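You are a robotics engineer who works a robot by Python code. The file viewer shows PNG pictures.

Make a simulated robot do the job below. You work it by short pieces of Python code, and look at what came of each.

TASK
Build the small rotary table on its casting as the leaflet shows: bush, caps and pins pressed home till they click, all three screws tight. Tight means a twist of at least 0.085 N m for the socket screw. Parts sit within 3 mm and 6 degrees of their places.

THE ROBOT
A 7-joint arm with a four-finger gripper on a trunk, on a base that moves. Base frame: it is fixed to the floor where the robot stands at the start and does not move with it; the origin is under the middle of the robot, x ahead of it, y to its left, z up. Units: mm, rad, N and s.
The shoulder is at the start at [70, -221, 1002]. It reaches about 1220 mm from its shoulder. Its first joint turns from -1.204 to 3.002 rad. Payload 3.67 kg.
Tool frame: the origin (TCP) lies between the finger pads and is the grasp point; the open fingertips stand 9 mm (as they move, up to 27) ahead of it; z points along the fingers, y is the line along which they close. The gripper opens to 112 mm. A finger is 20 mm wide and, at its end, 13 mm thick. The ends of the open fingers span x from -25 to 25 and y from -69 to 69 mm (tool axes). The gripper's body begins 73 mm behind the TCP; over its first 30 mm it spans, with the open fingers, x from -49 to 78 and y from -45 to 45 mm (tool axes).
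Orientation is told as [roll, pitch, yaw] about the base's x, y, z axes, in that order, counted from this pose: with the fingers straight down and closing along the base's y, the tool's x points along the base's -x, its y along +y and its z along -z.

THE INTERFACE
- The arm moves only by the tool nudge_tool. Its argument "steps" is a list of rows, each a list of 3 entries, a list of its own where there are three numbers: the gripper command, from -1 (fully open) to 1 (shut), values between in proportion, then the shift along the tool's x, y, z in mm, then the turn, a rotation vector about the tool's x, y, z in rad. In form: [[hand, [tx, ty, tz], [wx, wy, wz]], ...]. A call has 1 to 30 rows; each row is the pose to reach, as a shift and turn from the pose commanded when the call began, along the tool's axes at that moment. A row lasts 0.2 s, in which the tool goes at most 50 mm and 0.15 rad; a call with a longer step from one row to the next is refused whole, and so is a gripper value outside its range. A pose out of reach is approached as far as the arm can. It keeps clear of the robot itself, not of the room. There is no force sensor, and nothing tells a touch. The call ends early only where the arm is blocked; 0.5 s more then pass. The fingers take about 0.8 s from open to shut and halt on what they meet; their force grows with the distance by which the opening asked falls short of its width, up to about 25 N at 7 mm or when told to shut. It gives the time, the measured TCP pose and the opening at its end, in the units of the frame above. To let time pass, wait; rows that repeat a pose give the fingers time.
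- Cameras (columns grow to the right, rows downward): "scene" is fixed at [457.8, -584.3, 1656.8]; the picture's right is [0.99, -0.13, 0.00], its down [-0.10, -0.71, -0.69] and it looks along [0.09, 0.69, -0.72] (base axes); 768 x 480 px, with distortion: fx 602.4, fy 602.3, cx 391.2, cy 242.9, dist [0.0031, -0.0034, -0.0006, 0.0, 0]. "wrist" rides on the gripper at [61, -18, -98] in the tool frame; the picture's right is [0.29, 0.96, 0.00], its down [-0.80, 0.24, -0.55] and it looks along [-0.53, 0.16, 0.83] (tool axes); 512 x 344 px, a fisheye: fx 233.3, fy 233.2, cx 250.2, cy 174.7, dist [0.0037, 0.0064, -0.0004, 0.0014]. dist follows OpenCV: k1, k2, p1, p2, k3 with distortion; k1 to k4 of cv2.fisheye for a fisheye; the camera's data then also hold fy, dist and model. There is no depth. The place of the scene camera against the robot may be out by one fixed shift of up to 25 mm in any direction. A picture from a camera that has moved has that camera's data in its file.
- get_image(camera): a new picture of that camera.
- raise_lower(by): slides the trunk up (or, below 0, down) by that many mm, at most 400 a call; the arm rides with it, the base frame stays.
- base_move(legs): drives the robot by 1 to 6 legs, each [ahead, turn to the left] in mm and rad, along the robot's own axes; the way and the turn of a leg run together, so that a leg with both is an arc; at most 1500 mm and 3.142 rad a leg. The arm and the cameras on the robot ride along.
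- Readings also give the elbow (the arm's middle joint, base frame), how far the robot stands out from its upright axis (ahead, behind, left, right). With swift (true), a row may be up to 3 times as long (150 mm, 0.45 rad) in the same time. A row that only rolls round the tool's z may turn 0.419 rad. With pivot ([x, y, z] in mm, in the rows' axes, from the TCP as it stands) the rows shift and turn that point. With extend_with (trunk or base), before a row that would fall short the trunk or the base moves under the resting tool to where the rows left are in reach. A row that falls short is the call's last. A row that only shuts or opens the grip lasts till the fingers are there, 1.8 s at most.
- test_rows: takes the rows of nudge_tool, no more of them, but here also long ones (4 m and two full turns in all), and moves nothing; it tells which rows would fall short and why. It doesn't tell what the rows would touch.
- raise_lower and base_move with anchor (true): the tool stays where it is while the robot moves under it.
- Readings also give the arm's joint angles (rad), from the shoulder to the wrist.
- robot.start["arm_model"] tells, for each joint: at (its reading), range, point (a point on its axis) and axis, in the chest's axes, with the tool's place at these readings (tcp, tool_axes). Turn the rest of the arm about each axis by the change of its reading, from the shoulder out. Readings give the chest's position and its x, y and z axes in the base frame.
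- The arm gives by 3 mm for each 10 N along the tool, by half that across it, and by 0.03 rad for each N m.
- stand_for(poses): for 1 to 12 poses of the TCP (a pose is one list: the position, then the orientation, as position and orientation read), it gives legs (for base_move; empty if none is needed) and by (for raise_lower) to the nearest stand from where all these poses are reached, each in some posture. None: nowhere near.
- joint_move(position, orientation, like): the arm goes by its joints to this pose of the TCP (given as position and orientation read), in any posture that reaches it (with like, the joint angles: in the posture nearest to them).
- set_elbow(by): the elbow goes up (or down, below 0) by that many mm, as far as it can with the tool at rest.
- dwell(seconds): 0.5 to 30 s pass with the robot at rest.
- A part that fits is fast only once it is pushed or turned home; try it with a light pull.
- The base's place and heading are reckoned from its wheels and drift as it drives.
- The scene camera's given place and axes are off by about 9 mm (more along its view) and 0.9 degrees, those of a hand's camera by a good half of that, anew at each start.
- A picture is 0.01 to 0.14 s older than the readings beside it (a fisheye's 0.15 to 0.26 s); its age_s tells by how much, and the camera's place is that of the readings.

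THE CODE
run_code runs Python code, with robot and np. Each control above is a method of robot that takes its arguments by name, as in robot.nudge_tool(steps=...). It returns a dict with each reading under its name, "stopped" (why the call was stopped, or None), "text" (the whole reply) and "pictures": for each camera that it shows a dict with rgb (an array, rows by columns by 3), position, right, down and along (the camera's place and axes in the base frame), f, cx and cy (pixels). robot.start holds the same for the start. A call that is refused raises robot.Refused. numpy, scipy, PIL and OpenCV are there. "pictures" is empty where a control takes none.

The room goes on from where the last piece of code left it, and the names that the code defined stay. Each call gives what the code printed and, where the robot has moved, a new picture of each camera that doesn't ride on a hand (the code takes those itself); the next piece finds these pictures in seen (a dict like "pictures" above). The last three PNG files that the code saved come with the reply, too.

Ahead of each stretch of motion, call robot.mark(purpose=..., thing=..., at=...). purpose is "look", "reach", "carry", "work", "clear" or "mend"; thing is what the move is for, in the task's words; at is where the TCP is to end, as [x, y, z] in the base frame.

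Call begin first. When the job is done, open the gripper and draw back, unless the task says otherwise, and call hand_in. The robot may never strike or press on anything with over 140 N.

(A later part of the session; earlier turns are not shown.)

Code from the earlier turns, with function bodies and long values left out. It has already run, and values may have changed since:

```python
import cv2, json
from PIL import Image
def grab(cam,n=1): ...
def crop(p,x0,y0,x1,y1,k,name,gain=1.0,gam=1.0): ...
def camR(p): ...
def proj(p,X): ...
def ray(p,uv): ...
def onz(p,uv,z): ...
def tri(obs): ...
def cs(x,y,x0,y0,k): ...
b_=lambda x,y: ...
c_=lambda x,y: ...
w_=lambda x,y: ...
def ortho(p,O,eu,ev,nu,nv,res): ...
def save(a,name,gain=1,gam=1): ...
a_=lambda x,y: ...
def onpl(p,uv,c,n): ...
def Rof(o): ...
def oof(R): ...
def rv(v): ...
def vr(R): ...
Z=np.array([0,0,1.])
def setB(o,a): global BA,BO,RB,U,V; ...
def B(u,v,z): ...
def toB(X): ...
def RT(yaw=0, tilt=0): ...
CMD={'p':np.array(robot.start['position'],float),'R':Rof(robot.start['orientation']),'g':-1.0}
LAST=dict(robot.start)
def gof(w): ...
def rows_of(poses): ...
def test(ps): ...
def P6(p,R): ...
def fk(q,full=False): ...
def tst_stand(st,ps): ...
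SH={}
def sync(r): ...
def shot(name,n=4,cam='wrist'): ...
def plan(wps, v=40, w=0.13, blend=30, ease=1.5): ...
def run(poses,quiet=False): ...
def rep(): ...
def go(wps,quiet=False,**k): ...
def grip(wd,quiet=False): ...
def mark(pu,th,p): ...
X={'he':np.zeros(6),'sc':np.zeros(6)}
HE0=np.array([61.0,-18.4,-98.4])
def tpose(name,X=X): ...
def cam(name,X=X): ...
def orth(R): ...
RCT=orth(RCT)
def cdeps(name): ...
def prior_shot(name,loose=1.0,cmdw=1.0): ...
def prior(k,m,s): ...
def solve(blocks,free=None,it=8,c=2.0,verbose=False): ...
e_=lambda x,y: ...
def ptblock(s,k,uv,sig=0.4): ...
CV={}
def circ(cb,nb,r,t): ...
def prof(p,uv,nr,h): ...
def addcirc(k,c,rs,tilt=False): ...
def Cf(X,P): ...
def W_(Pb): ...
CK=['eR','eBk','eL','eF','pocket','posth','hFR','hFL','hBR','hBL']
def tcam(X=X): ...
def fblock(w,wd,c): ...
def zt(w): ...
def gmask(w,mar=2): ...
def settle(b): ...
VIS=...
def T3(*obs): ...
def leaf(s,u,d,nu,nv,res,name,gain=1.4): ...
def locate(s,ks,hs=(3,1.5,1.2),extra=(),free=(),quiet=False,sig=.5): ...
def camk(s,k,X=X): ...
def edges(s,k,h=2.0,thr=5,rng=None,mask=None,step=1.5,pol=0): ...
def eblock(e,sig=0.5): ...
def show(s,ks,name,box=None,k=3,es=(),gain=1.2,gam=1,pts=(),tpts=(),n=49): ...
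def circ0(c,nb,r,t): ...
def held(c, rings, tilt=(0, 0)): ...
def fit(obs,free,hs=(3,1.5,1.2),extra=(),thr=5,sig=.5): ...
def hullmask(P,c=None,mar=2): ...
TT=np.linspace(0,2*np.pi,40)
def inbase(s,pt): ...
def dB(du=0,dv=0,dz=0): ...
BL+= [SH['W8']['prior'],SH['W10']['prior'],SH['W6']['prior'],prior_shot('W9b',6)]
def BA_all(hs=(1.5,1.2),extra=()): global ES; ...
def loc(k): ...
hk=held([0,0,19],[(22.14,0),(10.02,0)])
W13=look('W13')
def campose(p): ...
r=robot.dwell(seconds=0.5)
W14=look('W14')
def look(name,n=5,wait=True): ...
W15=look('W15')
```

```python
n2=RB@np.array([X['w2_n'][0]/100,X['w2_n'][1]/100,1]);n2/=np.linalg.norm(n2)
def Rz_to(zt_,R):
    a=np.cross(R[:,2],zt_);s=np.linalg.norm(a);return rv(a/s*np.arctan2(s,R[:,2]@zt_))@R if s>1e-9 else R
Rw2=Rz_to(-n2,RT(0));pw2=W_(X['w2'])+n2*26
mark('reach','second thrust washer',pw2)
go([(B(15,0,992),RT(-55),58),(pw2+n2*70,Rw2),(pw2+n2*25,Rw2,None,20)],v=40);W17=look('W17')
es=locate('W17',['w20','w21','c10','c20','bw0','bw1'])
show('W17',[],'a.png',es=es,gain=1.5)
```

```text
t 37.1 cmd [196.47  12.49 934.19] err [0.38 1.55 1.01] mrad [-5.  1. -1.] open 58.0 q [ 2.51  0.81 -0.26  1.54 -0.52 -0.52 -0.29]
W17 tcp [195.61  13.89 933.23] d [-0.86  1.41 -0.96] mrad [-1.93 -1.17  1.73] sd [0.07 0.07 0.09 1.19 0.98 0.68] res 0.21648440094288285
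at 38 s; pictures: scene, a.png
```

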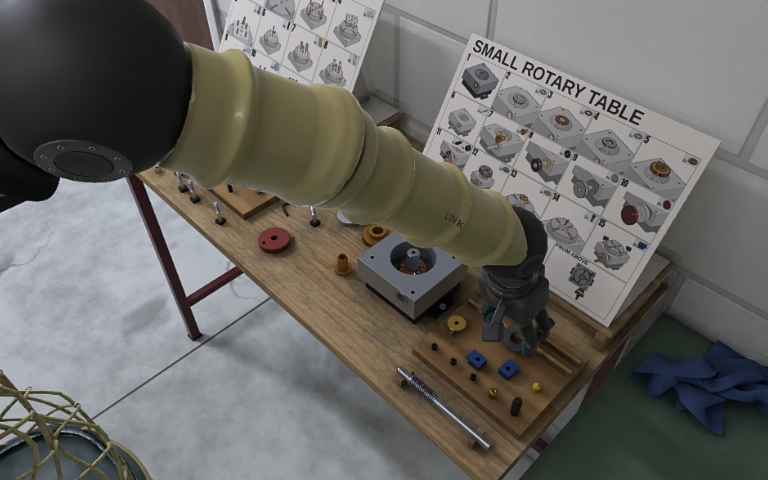

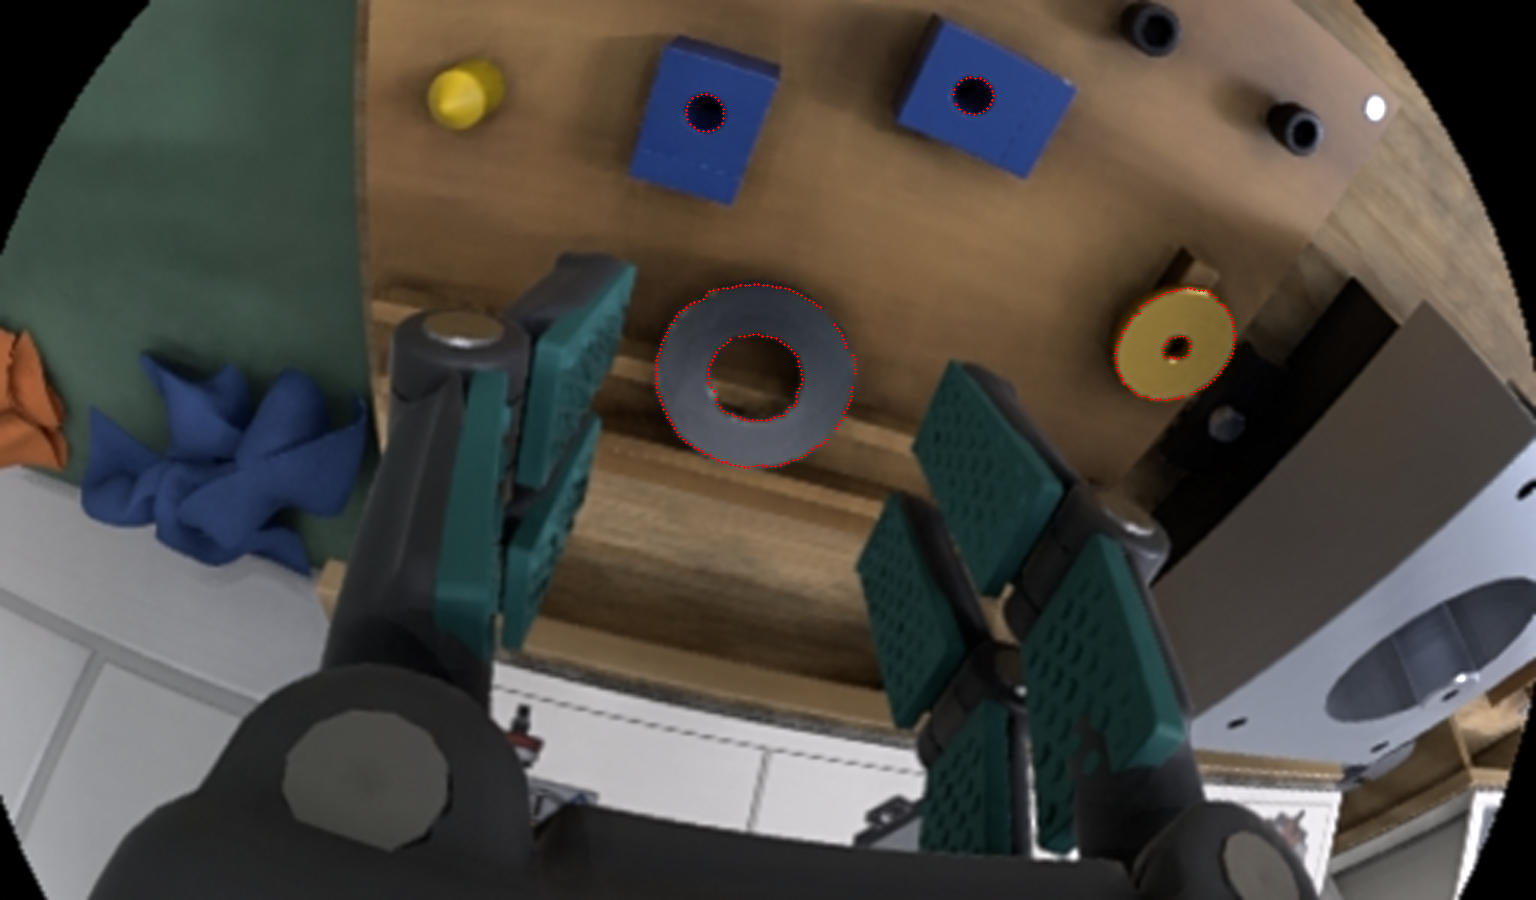

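```python
VIS.update({'W11':['w20','w21','cage0','cage1','c20'],'W17':['w20','w21','c10','c20','bw0','bw1','nail0'],'W14':[k for k in CK if k!='posth'],'W16':CK})
VIS['W6']+=['w20','w21']
BL=BL[:2]+[prior_shot('W0',8),prior_shot('W1',1.5),prior_shot('W9b',6)]+[prior_shot(s,1.6) for s in ['W2','W3','W4','W5','W6','W8','W11']]+[SH[s]['prior'] for s in ['W10','W14','W16','W17']]
for s in ['W6','W11','W17']: SH[s]['mask']=gmask(58,1)
sd=BA_all()
for k in ['he','sc','C','Cpost','w1','w2','w2_n','w2_r0','cage','bw','c1','c2','nail','TW17']: print(k,X[k],sd[k])
def line_u(k,v,z,u0,u1):
    X[k]=np.array([v,z,0.]);CV[k]=([k],lambda X,t:W_(np.stack([u0+(u1-u0)*t,X[k][0]+X[k][2]/1000*(u0+(u1-u0)*t-180),X[k][1]+0*t],1)),False)
for z in (882,884,886): print(z,[toB(onz(cam(s),w_(*uv),z)) for s,uv in [('W11',(722,280)),('W11',(755,290)),('W6',(628,560)),('W6',(656,565)),('W17',(880,423)),('W17',(875,440)),('W4',(820,486)),('W4',(826,500))]])
a=show('W17',[],None,(170,80,330,190),6,gain=1.8);b=show('S1',[],None,(470,285,590,385),6,gain=1.4)
Image.fromarray(a).save('a.png');Image.fromarray(b).save('b.png')
```

```text
he [-6.3   0.16  3.88  5.66  3.71  1.43] [0.31 0.18 0.7  0.89 0.95 0.96]
sc [23.1  12.21 -3.85  3.5   3.61 16.32] [1.43 1.19 1.64 1.37 1.21 1.22]
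C [ -0.8    1.19 935.22   4.87] [0.24 0.3  0.71 1.09]
Cpost [12.22  2.99  8.7 ] [    0.11     0.04 10000.  ]
w1 [122.96  46.95 886.42] [0.27 0.32 0.73]
w2 [197.25  27.13 885.  ] [0.31 0.34 0.72]
w2_n [ -0.15 -31.3 ] [0.54 0.54]
w2_r0 [21.72] [0.04]
cage [257.04  47.16 886.49] [0.38 0.37 0.74]
bw [113.87 -18.35 886.03] [0.26 0.31 0.72]
c1 [180.69 -47.32 888.47] [0.31 0.34 0.79]
c2 [222.16 -28.49 887.95] [0.33 0.35 0.75]
nail [ 97.29 -89.83 875.49] [0.29 0.35 0.76]
TW17 [ 0.66  1.27 -0.65 -2.08  2.2   2.11] [0.28 0.39 0.25 1.27 1.17 0.97]
882 [array([231.27,  31.73, 882.  ]), array([231.4 ,  37.63, 882.  ]), array([159.8 ,  30.93, 882.  ]), array([159.31,  37.05, 882.  ]), array([165.37,  31.18, 882.  ]), array([164.37,  36.56, 882.  ]), array([157.58,  30.61, 882.  ]), array([159.24,  36.66, 882.  ])]
884 [array([230.8 ,  31.67, 884.  ]), array([230.92,  37.48, 884.  ]), array([158.26,  30.91, 884.  ]), array([157.78,  36.93, 884.  ]), array([166.12,  29.67, 884.  ]), array([165.13,  34.97, 884.  ]), array([157.06,  29.55, 884.  ]), array([158.7 ,  35.54, 884.  ])]
886 [array([230.32,  31.62, 886.  ]), array([230.45,  37.33, 886.  ]), array([156.73,  30.9 , 886.  ]), array([156.26,  36.82, 886.  ]), array([166.88,  28.16, 886.  ]), array([165.9 ,  33.37, 886.  ]), array([156.53,  28.49, 886.  ]), array([158.15,  34.42, 886.  ])]
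at 38 s; pictures: a.png, b.png
```

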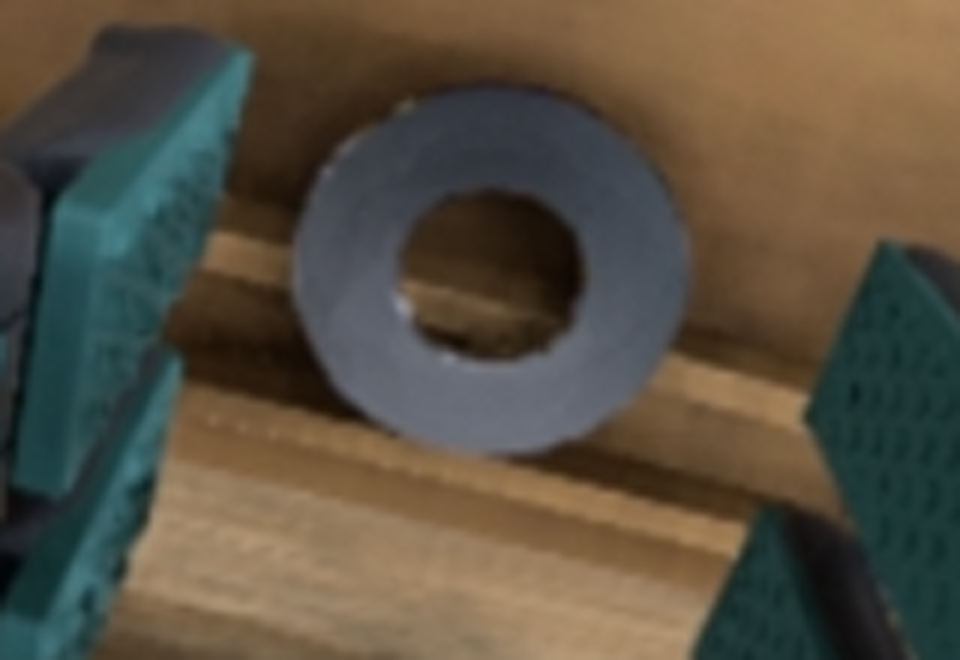

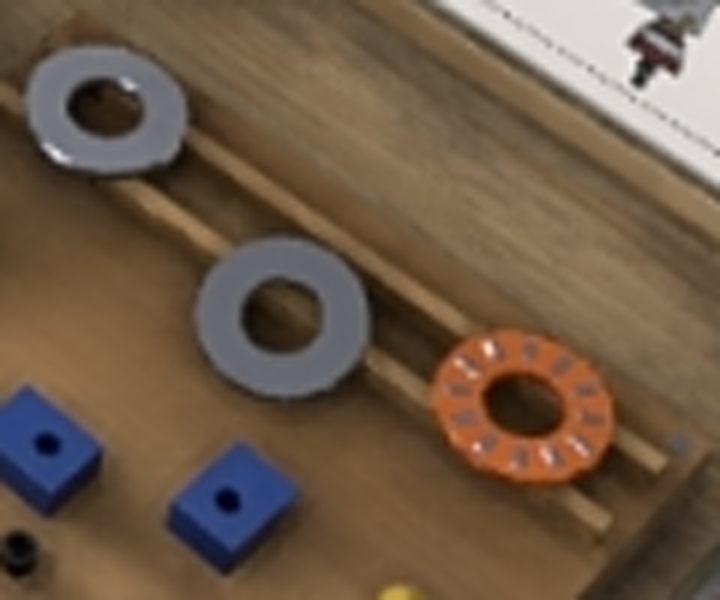

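```python
def off(s): return X['T'+s][:3].copy()
tgt=W_(X['w2'])-23.5*Rw2[:,2]-off('W17')
go([(tgt,Rw2)],v=12);grip(34);W18=look('W18',4)
hk=held([0,0,23.5],[(21.9,0),(10.2,0)])
es=fit([('W18',k) for k in hk],['H','Hn'])
show('W18',[],'a.png',(150,60,350,210),5,es=es,gain=2)
```

```text
t 38.7 cmd [197.59  19.23 908.21] err [-0.8   1.72  1.09] mrad [-5.  1. -1.] open 58.0 q [ 2.45  0.82 -0.23  1.51 -0.52 -0.49 -0.29]
t 40.0 cmd [197.59  19.23 908.21] err [-0.04  0.74  1.89] mrad [-1.  1.  0.] open 41.2 q [ 2.45  0.82 -0.23  1.51 -0.52 -0.49 -0.29]
fit res 0.164 {'H': ([-0.42, -0.3, 25.87], [0.24, 0.12, 0.59]), 'Hn': ([-3.0, 1.51], [1.51, 1.27])}
at 41 s; pictures: scene, a.png
```

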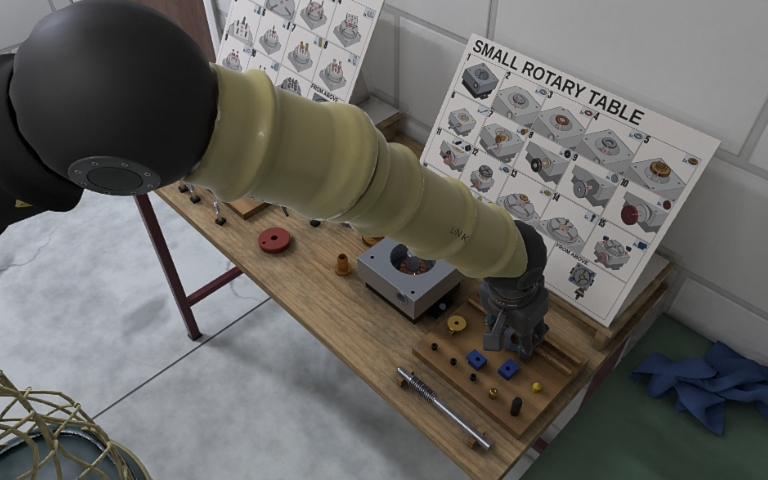

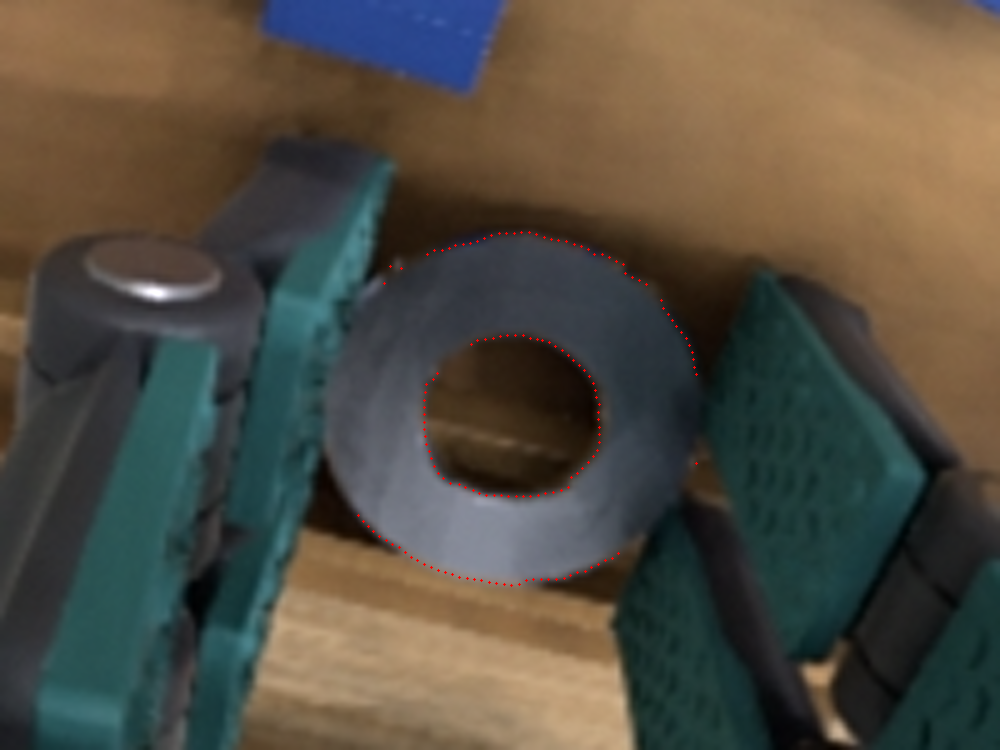

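```python
mark('carry','second thrust washer',B(-0.3,0.3,964))
p0=CMD['p'].copy()
go([(p0+n2*15,Rw2,None,10),(B(185,5,985),RT(-8,10)),(B(-0.2,0.2,995),RT(-30)),(B(-0.2,0.2,979.5),RT(-30),None,10)],v=35);W19=look('W19')
W19['hmask']=W19['mask']|hullmask(CV['H0'][1](X,TT))
e2=locate('W19',[k for k in CK if k!='posth']);es8=fit([('W19',k) for k in hk],['H','Hn'],hs=(1.5,1.2),thr=3)
print('washer',inbase('W19',X['H']),X['C'])
show('W19',['posto','posth'],'a.png',(130,60,390,230),5,es=es8+e2,gain=1.8)
```

```text
t 43.8 cmd [ -0.2   0.2 979.5] err [-1.4   0.87  0.5 ] mrad [ 7. -0.  0.] open 41.2 q [ 2.47  0.41 -0.26  1.71 -0.22 -0.68  0.31]
W19 tcp [ -0.36   0.5  979.65] d [-0.16  0.3   0.15] mrad [6.   1.43 1.26] sd [0.06 0.07 0.06 1.09 0.98 0.58] res 0.12472419869830817
fit res 0.231 {'H': ([-0.28, -0.45, 25.75], [0.23, 0.1, 0.59]), 'Hn': ([-3.66, 3.02], [1.48, 1.19])}
washer [  0.13   0.68 953.9 ] [ -0.8    1.19 935.22   4.87]
at 44 s; pictures: scene, a.png
```

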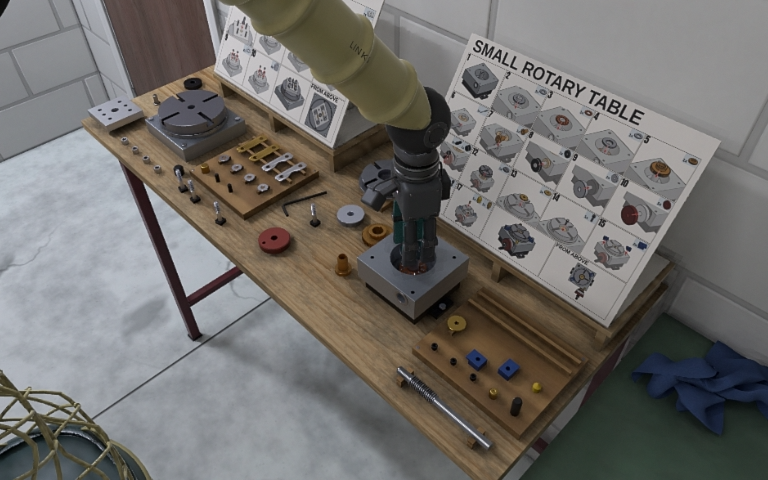

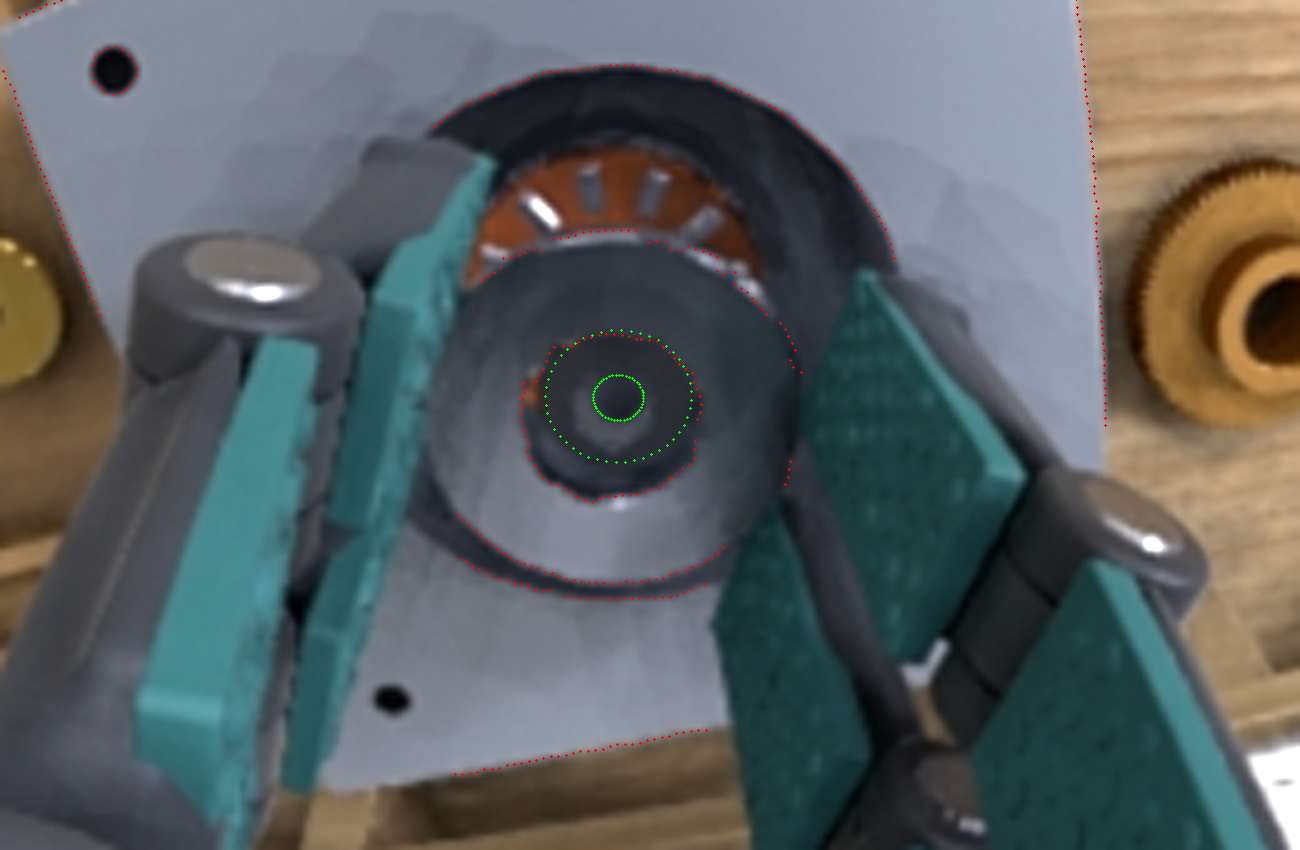

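```python
go([(dB(-.85,.65,-1.5),None),(dB(-.85,.65,-13),None)],v=3,blend=1);W20=look('W20');rep();W20['hmask']=W19['hmask']
e2=locate('W20',[k for k in CK if k!='posth']);es8=fit([('W20','H0')],['H'],hs=(1.5,1.2),thr=3)
print('washer',inbase('W20',X['H']))
show('W20',['posto','posth'],'a.png',(170,80,330,200),5,gain=1.8)
```

```text
t 45.9 cmd [ -1.05   0.85 966.5 ] err [-2.45  2.34  5.1 ] mrad [ 1. -6.  1.] open 41.6 q [ 2.45  0.4  -0.26  1.7  -0.22 -0.68  0.32]
t 46.4 cmd [ -1.05   0.85 966.5 ] err [-2.45  2.34  4.6 ] mrad [ 2. -5.  1.] open 41.6 q [ 2.45  0.41 -0.26  1.7  -0.22 -0.68  0.32]
W20 tcp [ -2.68   2.72 972.72] d [-1.63  1.87  6.22] mrad [ 2.85 -2.17  2.46] sd [0.05 0.07 0.05 1.05 0.96 0.56] res 0.13263393075133595
fit res 0.275 {'H': ([-0.82, -1.01, 26.33], [0.13, 0.12, 0.27])}
washer [ -1.34   3.01 946.4 ]
at 46 s; pictures: scene, a.png
```

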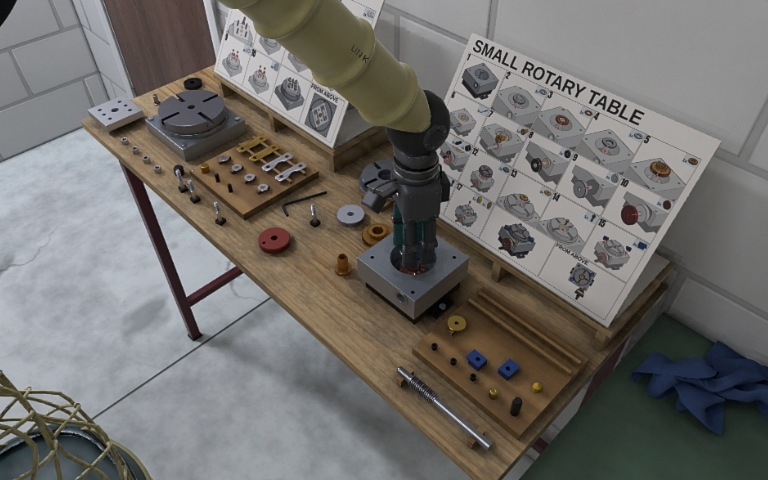

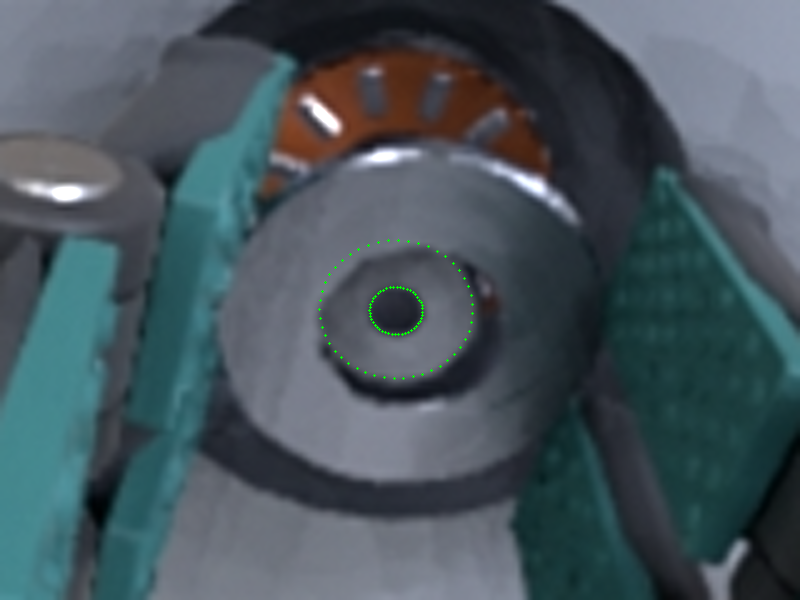

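```python
X['H']=np.array([0,-.4,25.]);X['Hn'][:]=[4,0]
es8=fit([('W20','H0'),('W20','H1')],['H','Hn'],hs=(1.5,1.2),thr=2.5)
print('washer',inbase('W20',X['H']))
a=show('W19',[],None,(195,95,305,195),8,gain=1.8);b=show('W20',[],None,(195,95,305,195),8,gain=1.8,es=es8)
Image.fromarray(np.hstack([a,b])).save('a.png')
```

```text
fit res 0.204 {'H': ([1.45, -1.16, 19.99], [0.26, 0.11, 0.63]), 'Hn': ([9.3, -4.79], [1.21, 0.95])}
washer [ -2.36   0.94 952.73]
at 46 s; pictures: a.png
```

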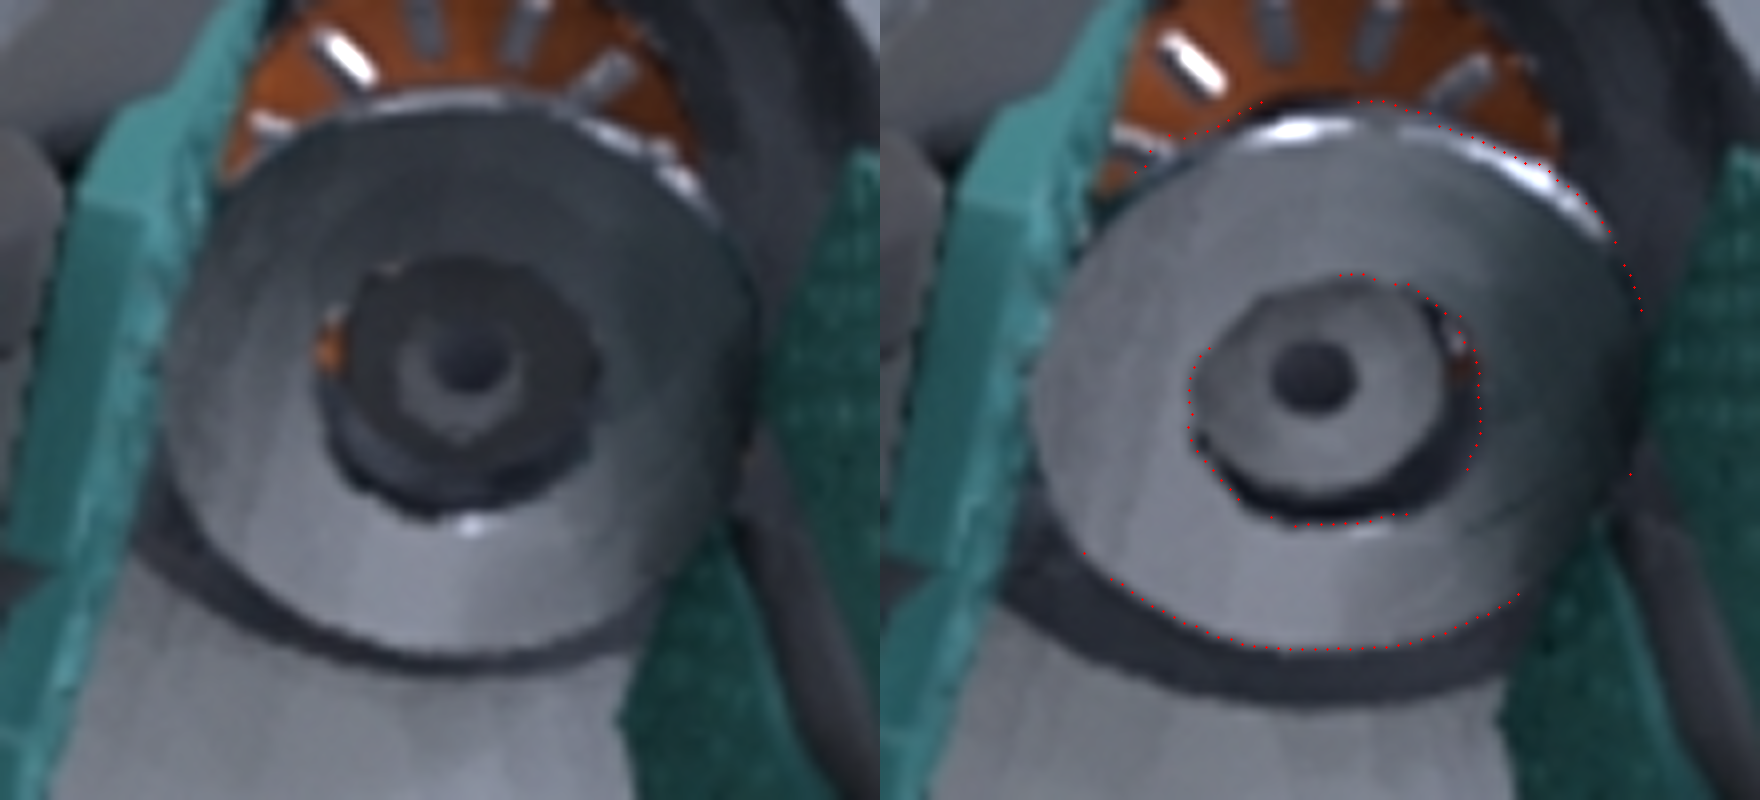

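```python
mark('mend','second thrust washer',dB(0,0,5.5))
go([(dB(0.1,0,5.5),None)],v=3);W21=look('W21');rep();W21['hmask']=W19['hmask']
e2=locate('W21',[k for k in CK if k!='posth']);es8=fit([('W21','H0'),('W21','H1')],['H','Hn'],hs=(1.5,1.2),thr=2.5)
print('washer',inbase('W21',X['H']))
show('W21',['posto'],'a.png',(195,95,305,195),8,gain=1.8)
```

```text
t 47.5 cmd [ -0.95   0.85 972.  ] err [-1.14  1.87  3.  ] mrad [ 0.  0. -3.] open 41.3 q [ 2.45  0.41 -0.26  1.7  -0.22 -0.68  0.31]
t 48.0 cmd [ -0.95   0.85 972.  ] err [-1.    1.89  3.  ] mrad [ 0.  0. -3.] open 41.3 q [ 2.45  0.41 -0.26  1.7  -0.22 -0.68  0.31]
W21 tcp [ -2.01   1.61 972.78] d [-1.06  0.76  0.78] mrad [1.08 3.15 1.76] sd [0.05 0.07 0.05 1.06 0.95 0.56] res 0.12351192257380286
fit res 0.185 {'H': ([1.07, -0.69, 19.92], [0.24, 0.1, 0.56]), 'Hn': ([10.34, -9.81], [1.02, 0.79])}
washer [ -2.01   0.36 952.85]
at 48 s; pictures: scene, a.png
```

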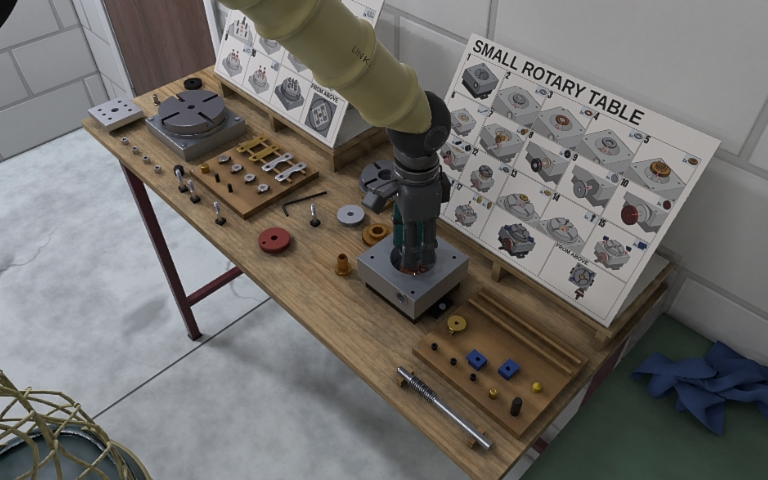

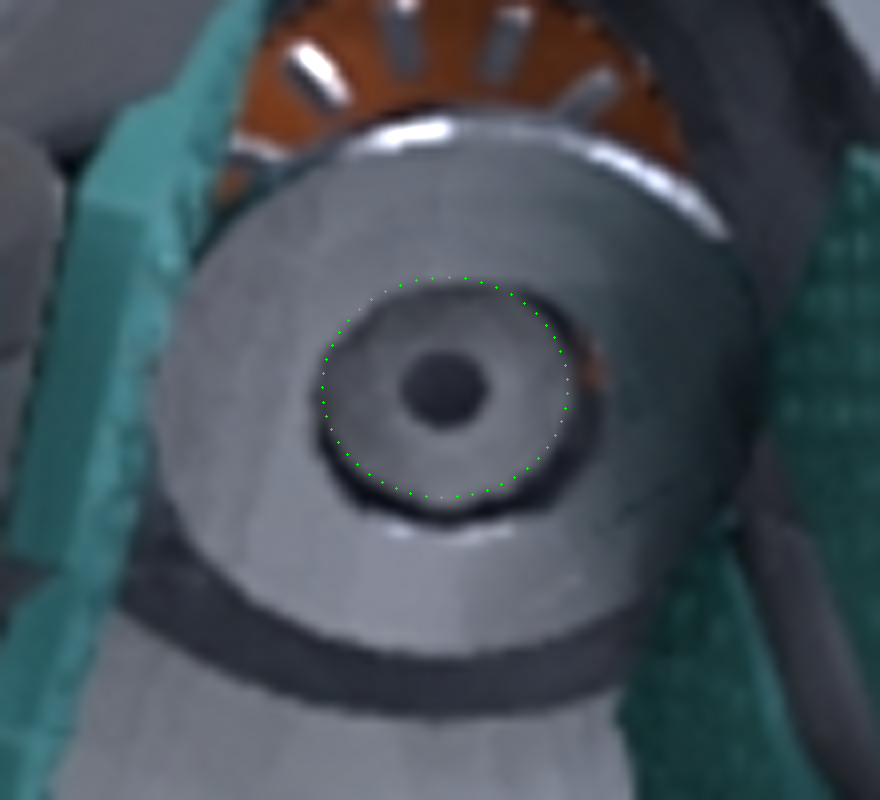

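```python
go([(dB(1.0,-.5,0),None)],v=3);W22=look('W22');rep();W22['hmask']=W19['hmask']
e2=locate('W22',[k for k in CK if k!='posth']);es8=fit([('W22','H0'),('W22','H1')],['H','Hn'],hs=(1.5,1.2),thr=2.5)
print('washer',inbase('W22',X['H']))
show('W22',['posto'],'a.png',(195,95,305,195),8,gain=1.8)
```

```text
t 48.6 cmd [  0.05   0.35 972.  ] err [-1.92  2.33 -1.6 ] mrad [ 0.  0. -3.] open 41.3 q [ 2.45  0.41 -0.26  1.7  -0.22 -0.68  0.31]
t 49.1 cmd [  0.05   0.35 972.  ] err [-2.06  2.31 -1.4 ] mrad [ 0.  0. -3.] open 41.3 q [ 2.45  0.41 -0.26  1.7  -0.22 -0.68  0.31]
W22 tcp [ -1.62   1.49 972.64] d [-1.67  1.14  0.64] mrad [1.15 2.54 1.48] sd [0.05 0.07 0.05 1.06 0.95 0.56] res 0.13118396249713224
fit res 0.161 {'H': ([1.0, -0.64, 20.1], [0.23, 0.1, 0.54]), 'Hn': ([10.1, -10.81], [0.99, 0.78])}
washer [ -1.62   0.32 952.54]
at 49 s; pictures: scene, a.png
```

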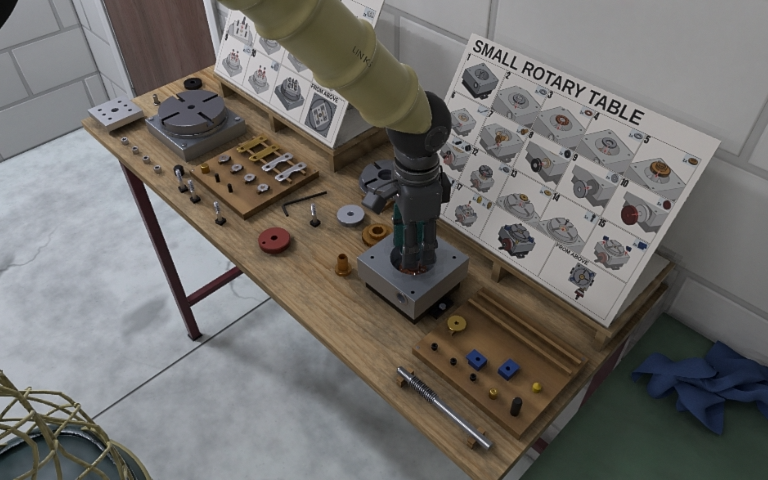

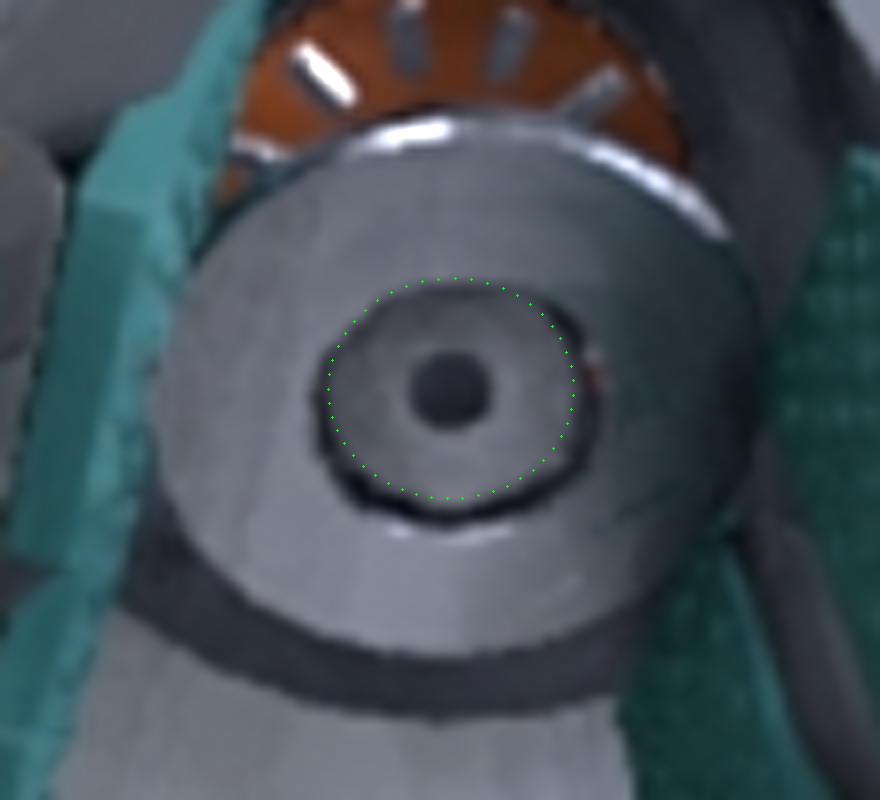

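```python
grip(56);W23=look('W23');e2=locate('W23',CK)
show('W23',[],'a.png',(150,60,350,210),5,gain=2)
```

```text
t 50.3 cmd [  0.05   0.35 972.  ] err [-1.62  2.22 -1.5 ] mrad [ 0.  0. -3.] open 56.1 q [ 2.45  0.41 -0.26  1.7  -0.22 -0.68  0.31]
W23 tcp [ -1.13   1.4  972.54] d [-1.18  1.05  0.54] mrad [0.21 2.47 1.56] sd [0.05 0.06 0.05 1.03 0.89 0.56] res 0.13179515128455288
at 51 s; pictures: scene, a.png
```

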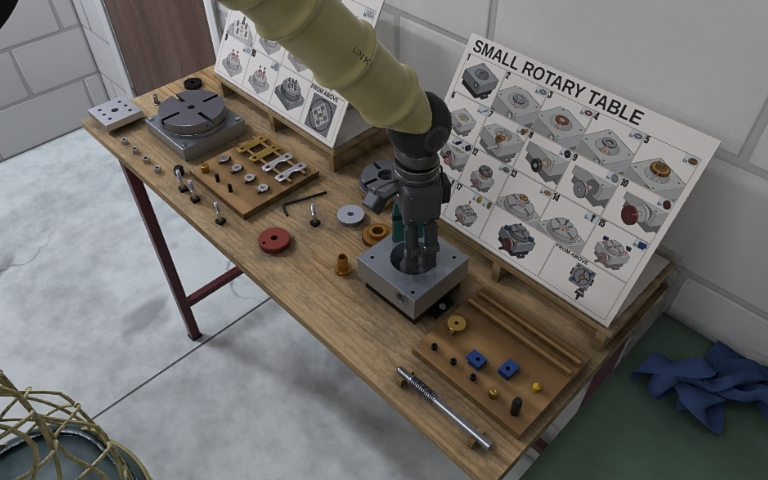

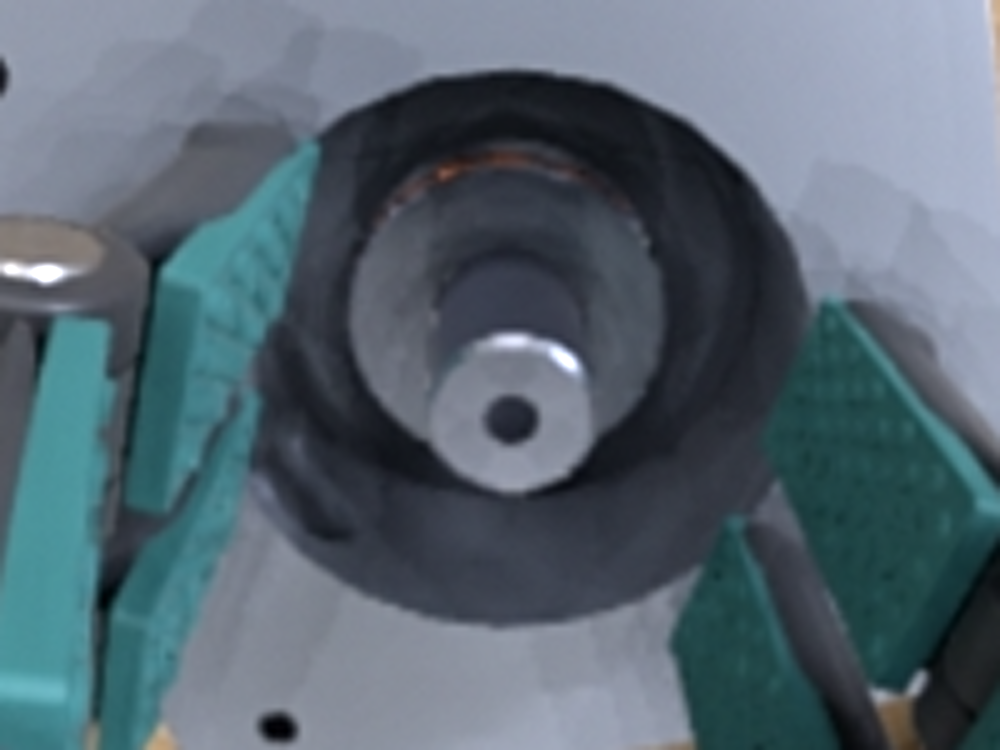

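```python
X['inw']=np.array([915.,0,0]);W23['hmask']=W23['mask']|hullmask(np.r_[CV['posto'][1](X,TT),CV['posto'][1](X,TT)-Z*10],cam('W23'),4)
es=fit([('W23','inw')],['inw'],hs=(2,1.5),thr=3)
def stack(k,c,rings):
    # upright round part: centre (u,v); rings (radius, z)
    X[k]=np.array(c[:2],float);ks=[]
    for i,(r,z) in enumerate(rings):
        kk=f'{k}_{i}';X[kk]=np.array([r,z],float);ks.append(kk)
        CV[kk]=([k,kk],lambda X,t,kk=kk:circ([X[k][0],X[k][1],X[kk][1]],Z,X[kk][0],t),True)
    return ks
c=toB(X['pwheel']);print(c)
wk=stack('WH',c,[(10.4,c[2]),(15.5,c[2]),(29,c[2]-8),(29,860)])
def views(ss,ks,cb,name,half=40,k=5,es=(),gain=1.4,cols=4,pts=()):
    ims=[]
    for s in ss:
        uv=proj(cam(s),W_(cb))[0];H_,Wd=SH[s]['rgb'].shape[:2];hh=half if SH[s]['cam']=='wrist' else half
        x0=int(np.clip(uv[0]-hh,0,Wd-2*hh));y0=int(np.clip(uv[1]-hh,0,H_-2*hh))
        a=show(s,ks,None,(x0,y0,x0+2*hh,y0+2*hh),k,es=es,gain=gain,pts=pts,n=25);cv2.putText(a,f'{s} {x0},{y0}',(3,14),0,.5,(255,255,0),1);ims.append(a)
    while len(ims)%cols and len(ims)>cols: ims.append(ims[0]*0)
    Image.fromarray(np.vstack([np.hstack(ims[i:i+cols]) for i in range(0,len(ims),cols)])).save(name)
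views(['W2','W3','W8','W19','W14','S1'],wk,c,'a.png',36,7,cols=3)
```

```text
fit res 0.213 {'inw': ([915.79, 0.06, -0.19], [0.37, 0.07, 0.14])}
[-129.45   42.93  877.  ]
at 51 s; pictures: a.png
```

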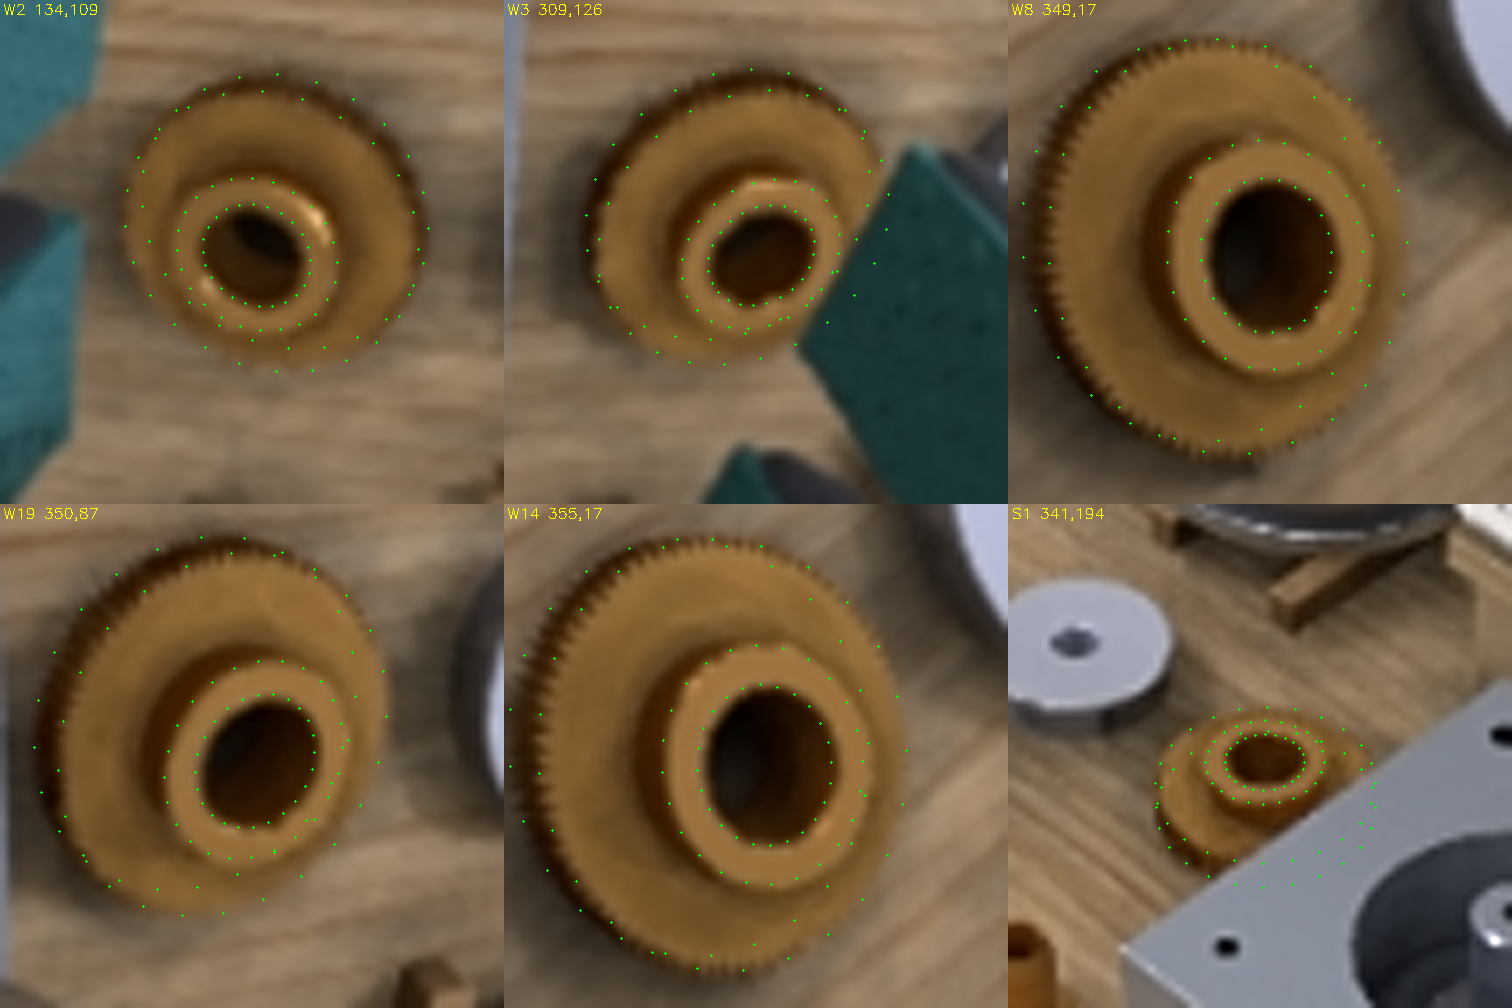

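```python
X['WH_2'][:]=[28.5,867]
es=fit([(s,k) for s in ['W2','W3','W8','W19','W14','W16','S1'] for k in wk[:2]]+[(s,wk[2]) for s in ['W2','W8','W19','W14']],['WH']+wk[:3],hs=(1.5,1.2,1))
wz=X['WH_0'][1];pg=B(*X['WH'],wz-7+27)
mark('reach','worm wheel',pg)
go([(B(-10,5,1000),RT(-30),46),(B(X['WH'][0],X['WH'][1]-.7,990),RT(-30)),(pg+RB@np.array([0.5,-.7,0]),RT(-30),None,20)],v=40);W24=look('W24')
es=locate('W24',wk[:2]+['dial0','dial1']);print(X['WH'])
show('W24',wk[:3],'a.png')
```

```text
fit res 0.196 {'WH': ([-129.36, 42.96], [0.06, 0.06]), 'WH_0': ([10.19, 878.54], [0.04, 0.14]), 'WH_1': ([15.78, 878.33], [0.04, 0.13]), 'WH_2': ([28.48, 868.68], [0.04, 0.15])}
t 53.7 cmd [-128.86   42.26  898.54] err [-1.57  0.84  0.16] mrad [ 0.  0. -3.] open 45.6 q [ 2.28  0.26 -0.12  1.68 -0.14 -0.58  0.44]
W24 tcp [-130.36   42.29  899.21] d [-1.5   0.02  0.67] mrad [0.42 2.04 6.49] sd [0.06 0.05 0.11 1.12 1.19 0.76] res 0.24289515048656304
[-129.36   42.96]
at 54 s; pictures: scene, a.png
```

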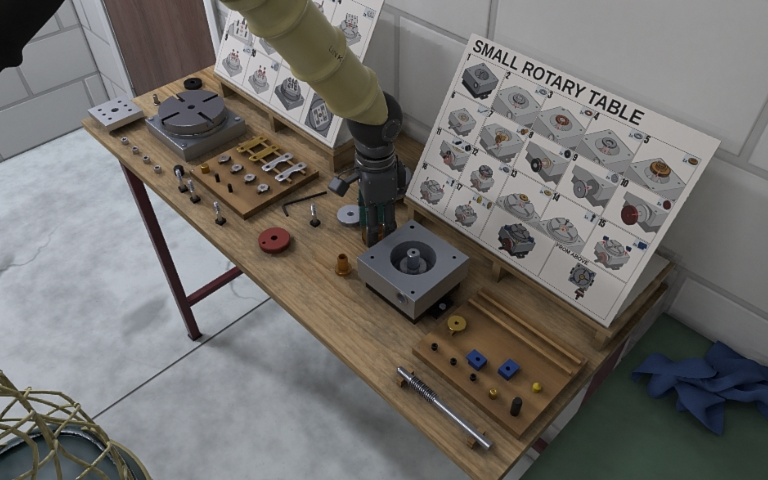

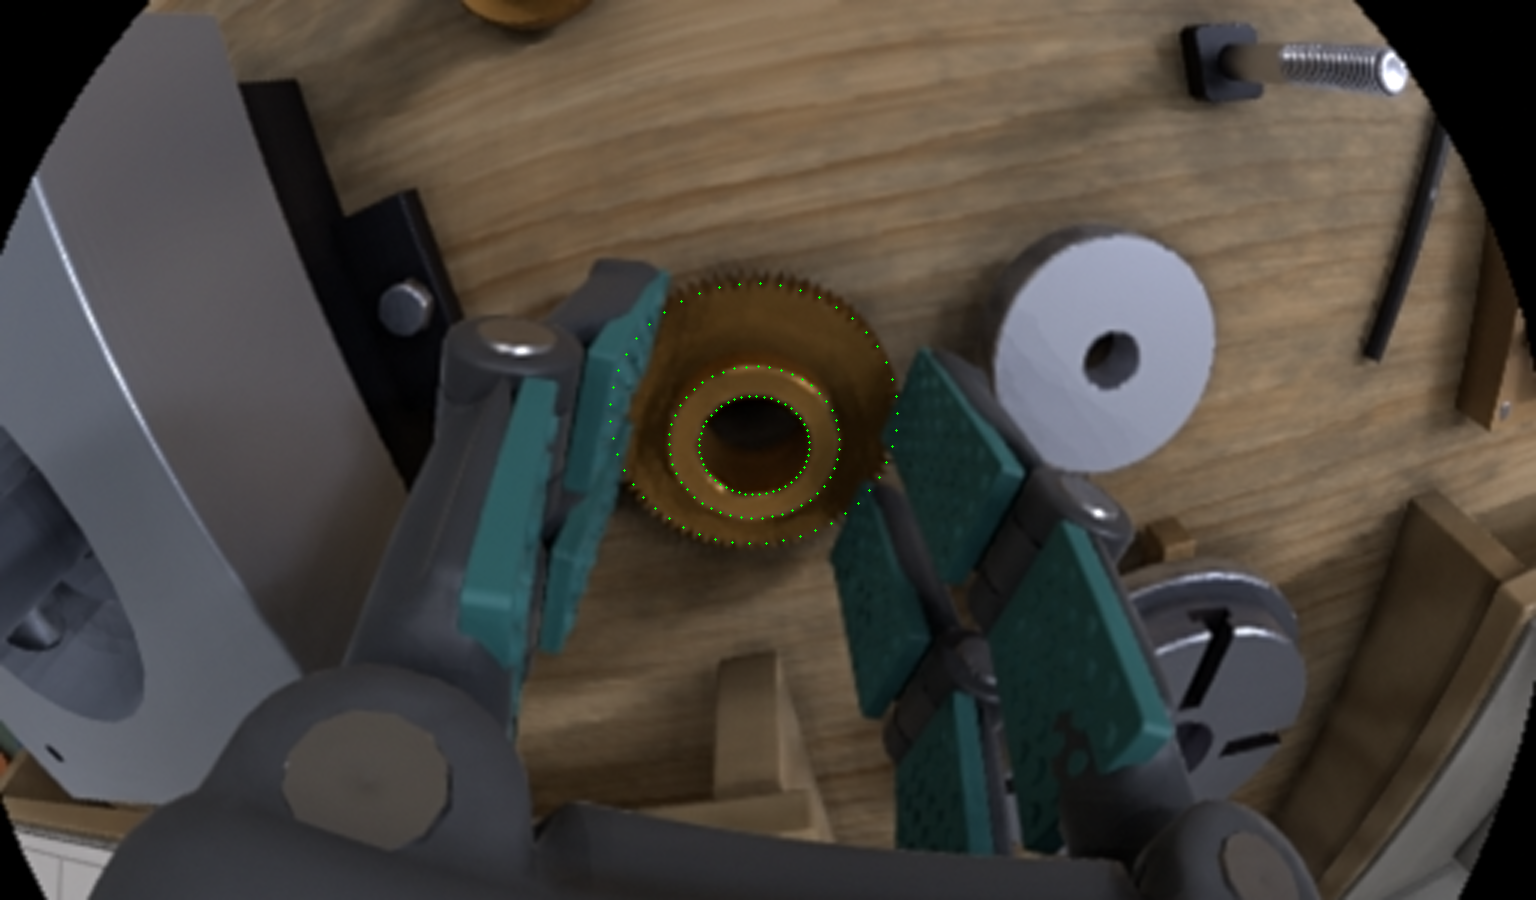

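```python
grip(20);mark('carry','worm wheel',B(-0.3,0.5,964))
p0=toB(CMD['p'])
go([(B(p0[0],p0[1],1005),None),(B(-0.2,0.4,1008),None),(B(-0.2,0.4,989.5),None,None,10)],v=35,blend=20);W25=look('W25')
hk=held([0,-.3,20.7],[(10.19,0),(15.78,0.2),(28.48,9.8)])
es8=fit([('W25',k) for k in hk[:2]],['H'],hs=(2,1.2),thr=3)
W25['hmask']=W25['mask']|hullmask(np.r_[circ0(X['H']+Z*10,Z,29.5,TT),circ0(X['H']+Z*19,Z,29.5,TT)])
e2=locate('W25',[k for k in CK if k!='posth'])
print('wheel',inbase('W25',X['H']+Z*18.5),X['C'])
show('W25',['posto','H2'],'a.png',(110,40,410,240),4,es=es8+e2,gain=1.6)
```

```text
t 55.6 cmd [-128.86   42.26  898.54] err [-1.08  0.33  1.56] mrad [ 1.  2. -1.] open 29.9 q [ 2.28  0.27 -0.12  1.68 -0.14 -0.58  0.43]
t 58.6 cmd [ -0.2   0.4 989.5] err [-0.76  1.82 -0.4 ] mrad [-2.  1. -3.] open 29.9 q [ 2.48  0.41 -0.26  1.7  -0.22 -0.71  0.31]
fit res 0.183 {'H': ([-0.29, -0.7, 19.78], [0.16, 0.1, 0.35])}
W25 tcp [ -0.59   1.71 990.2 ] d [-0.39  1.31  0.7 ] mrad [-0.7   2.33  0.72] sd [0.07 0.09 0.08 1.16 1.09 0.64] res 0.10186515821398218
wheel [  0.07   1.58 951.91] [ -0.8    1.19 935.22   4.87]
at 59 s; pictures: scene, a.png
```

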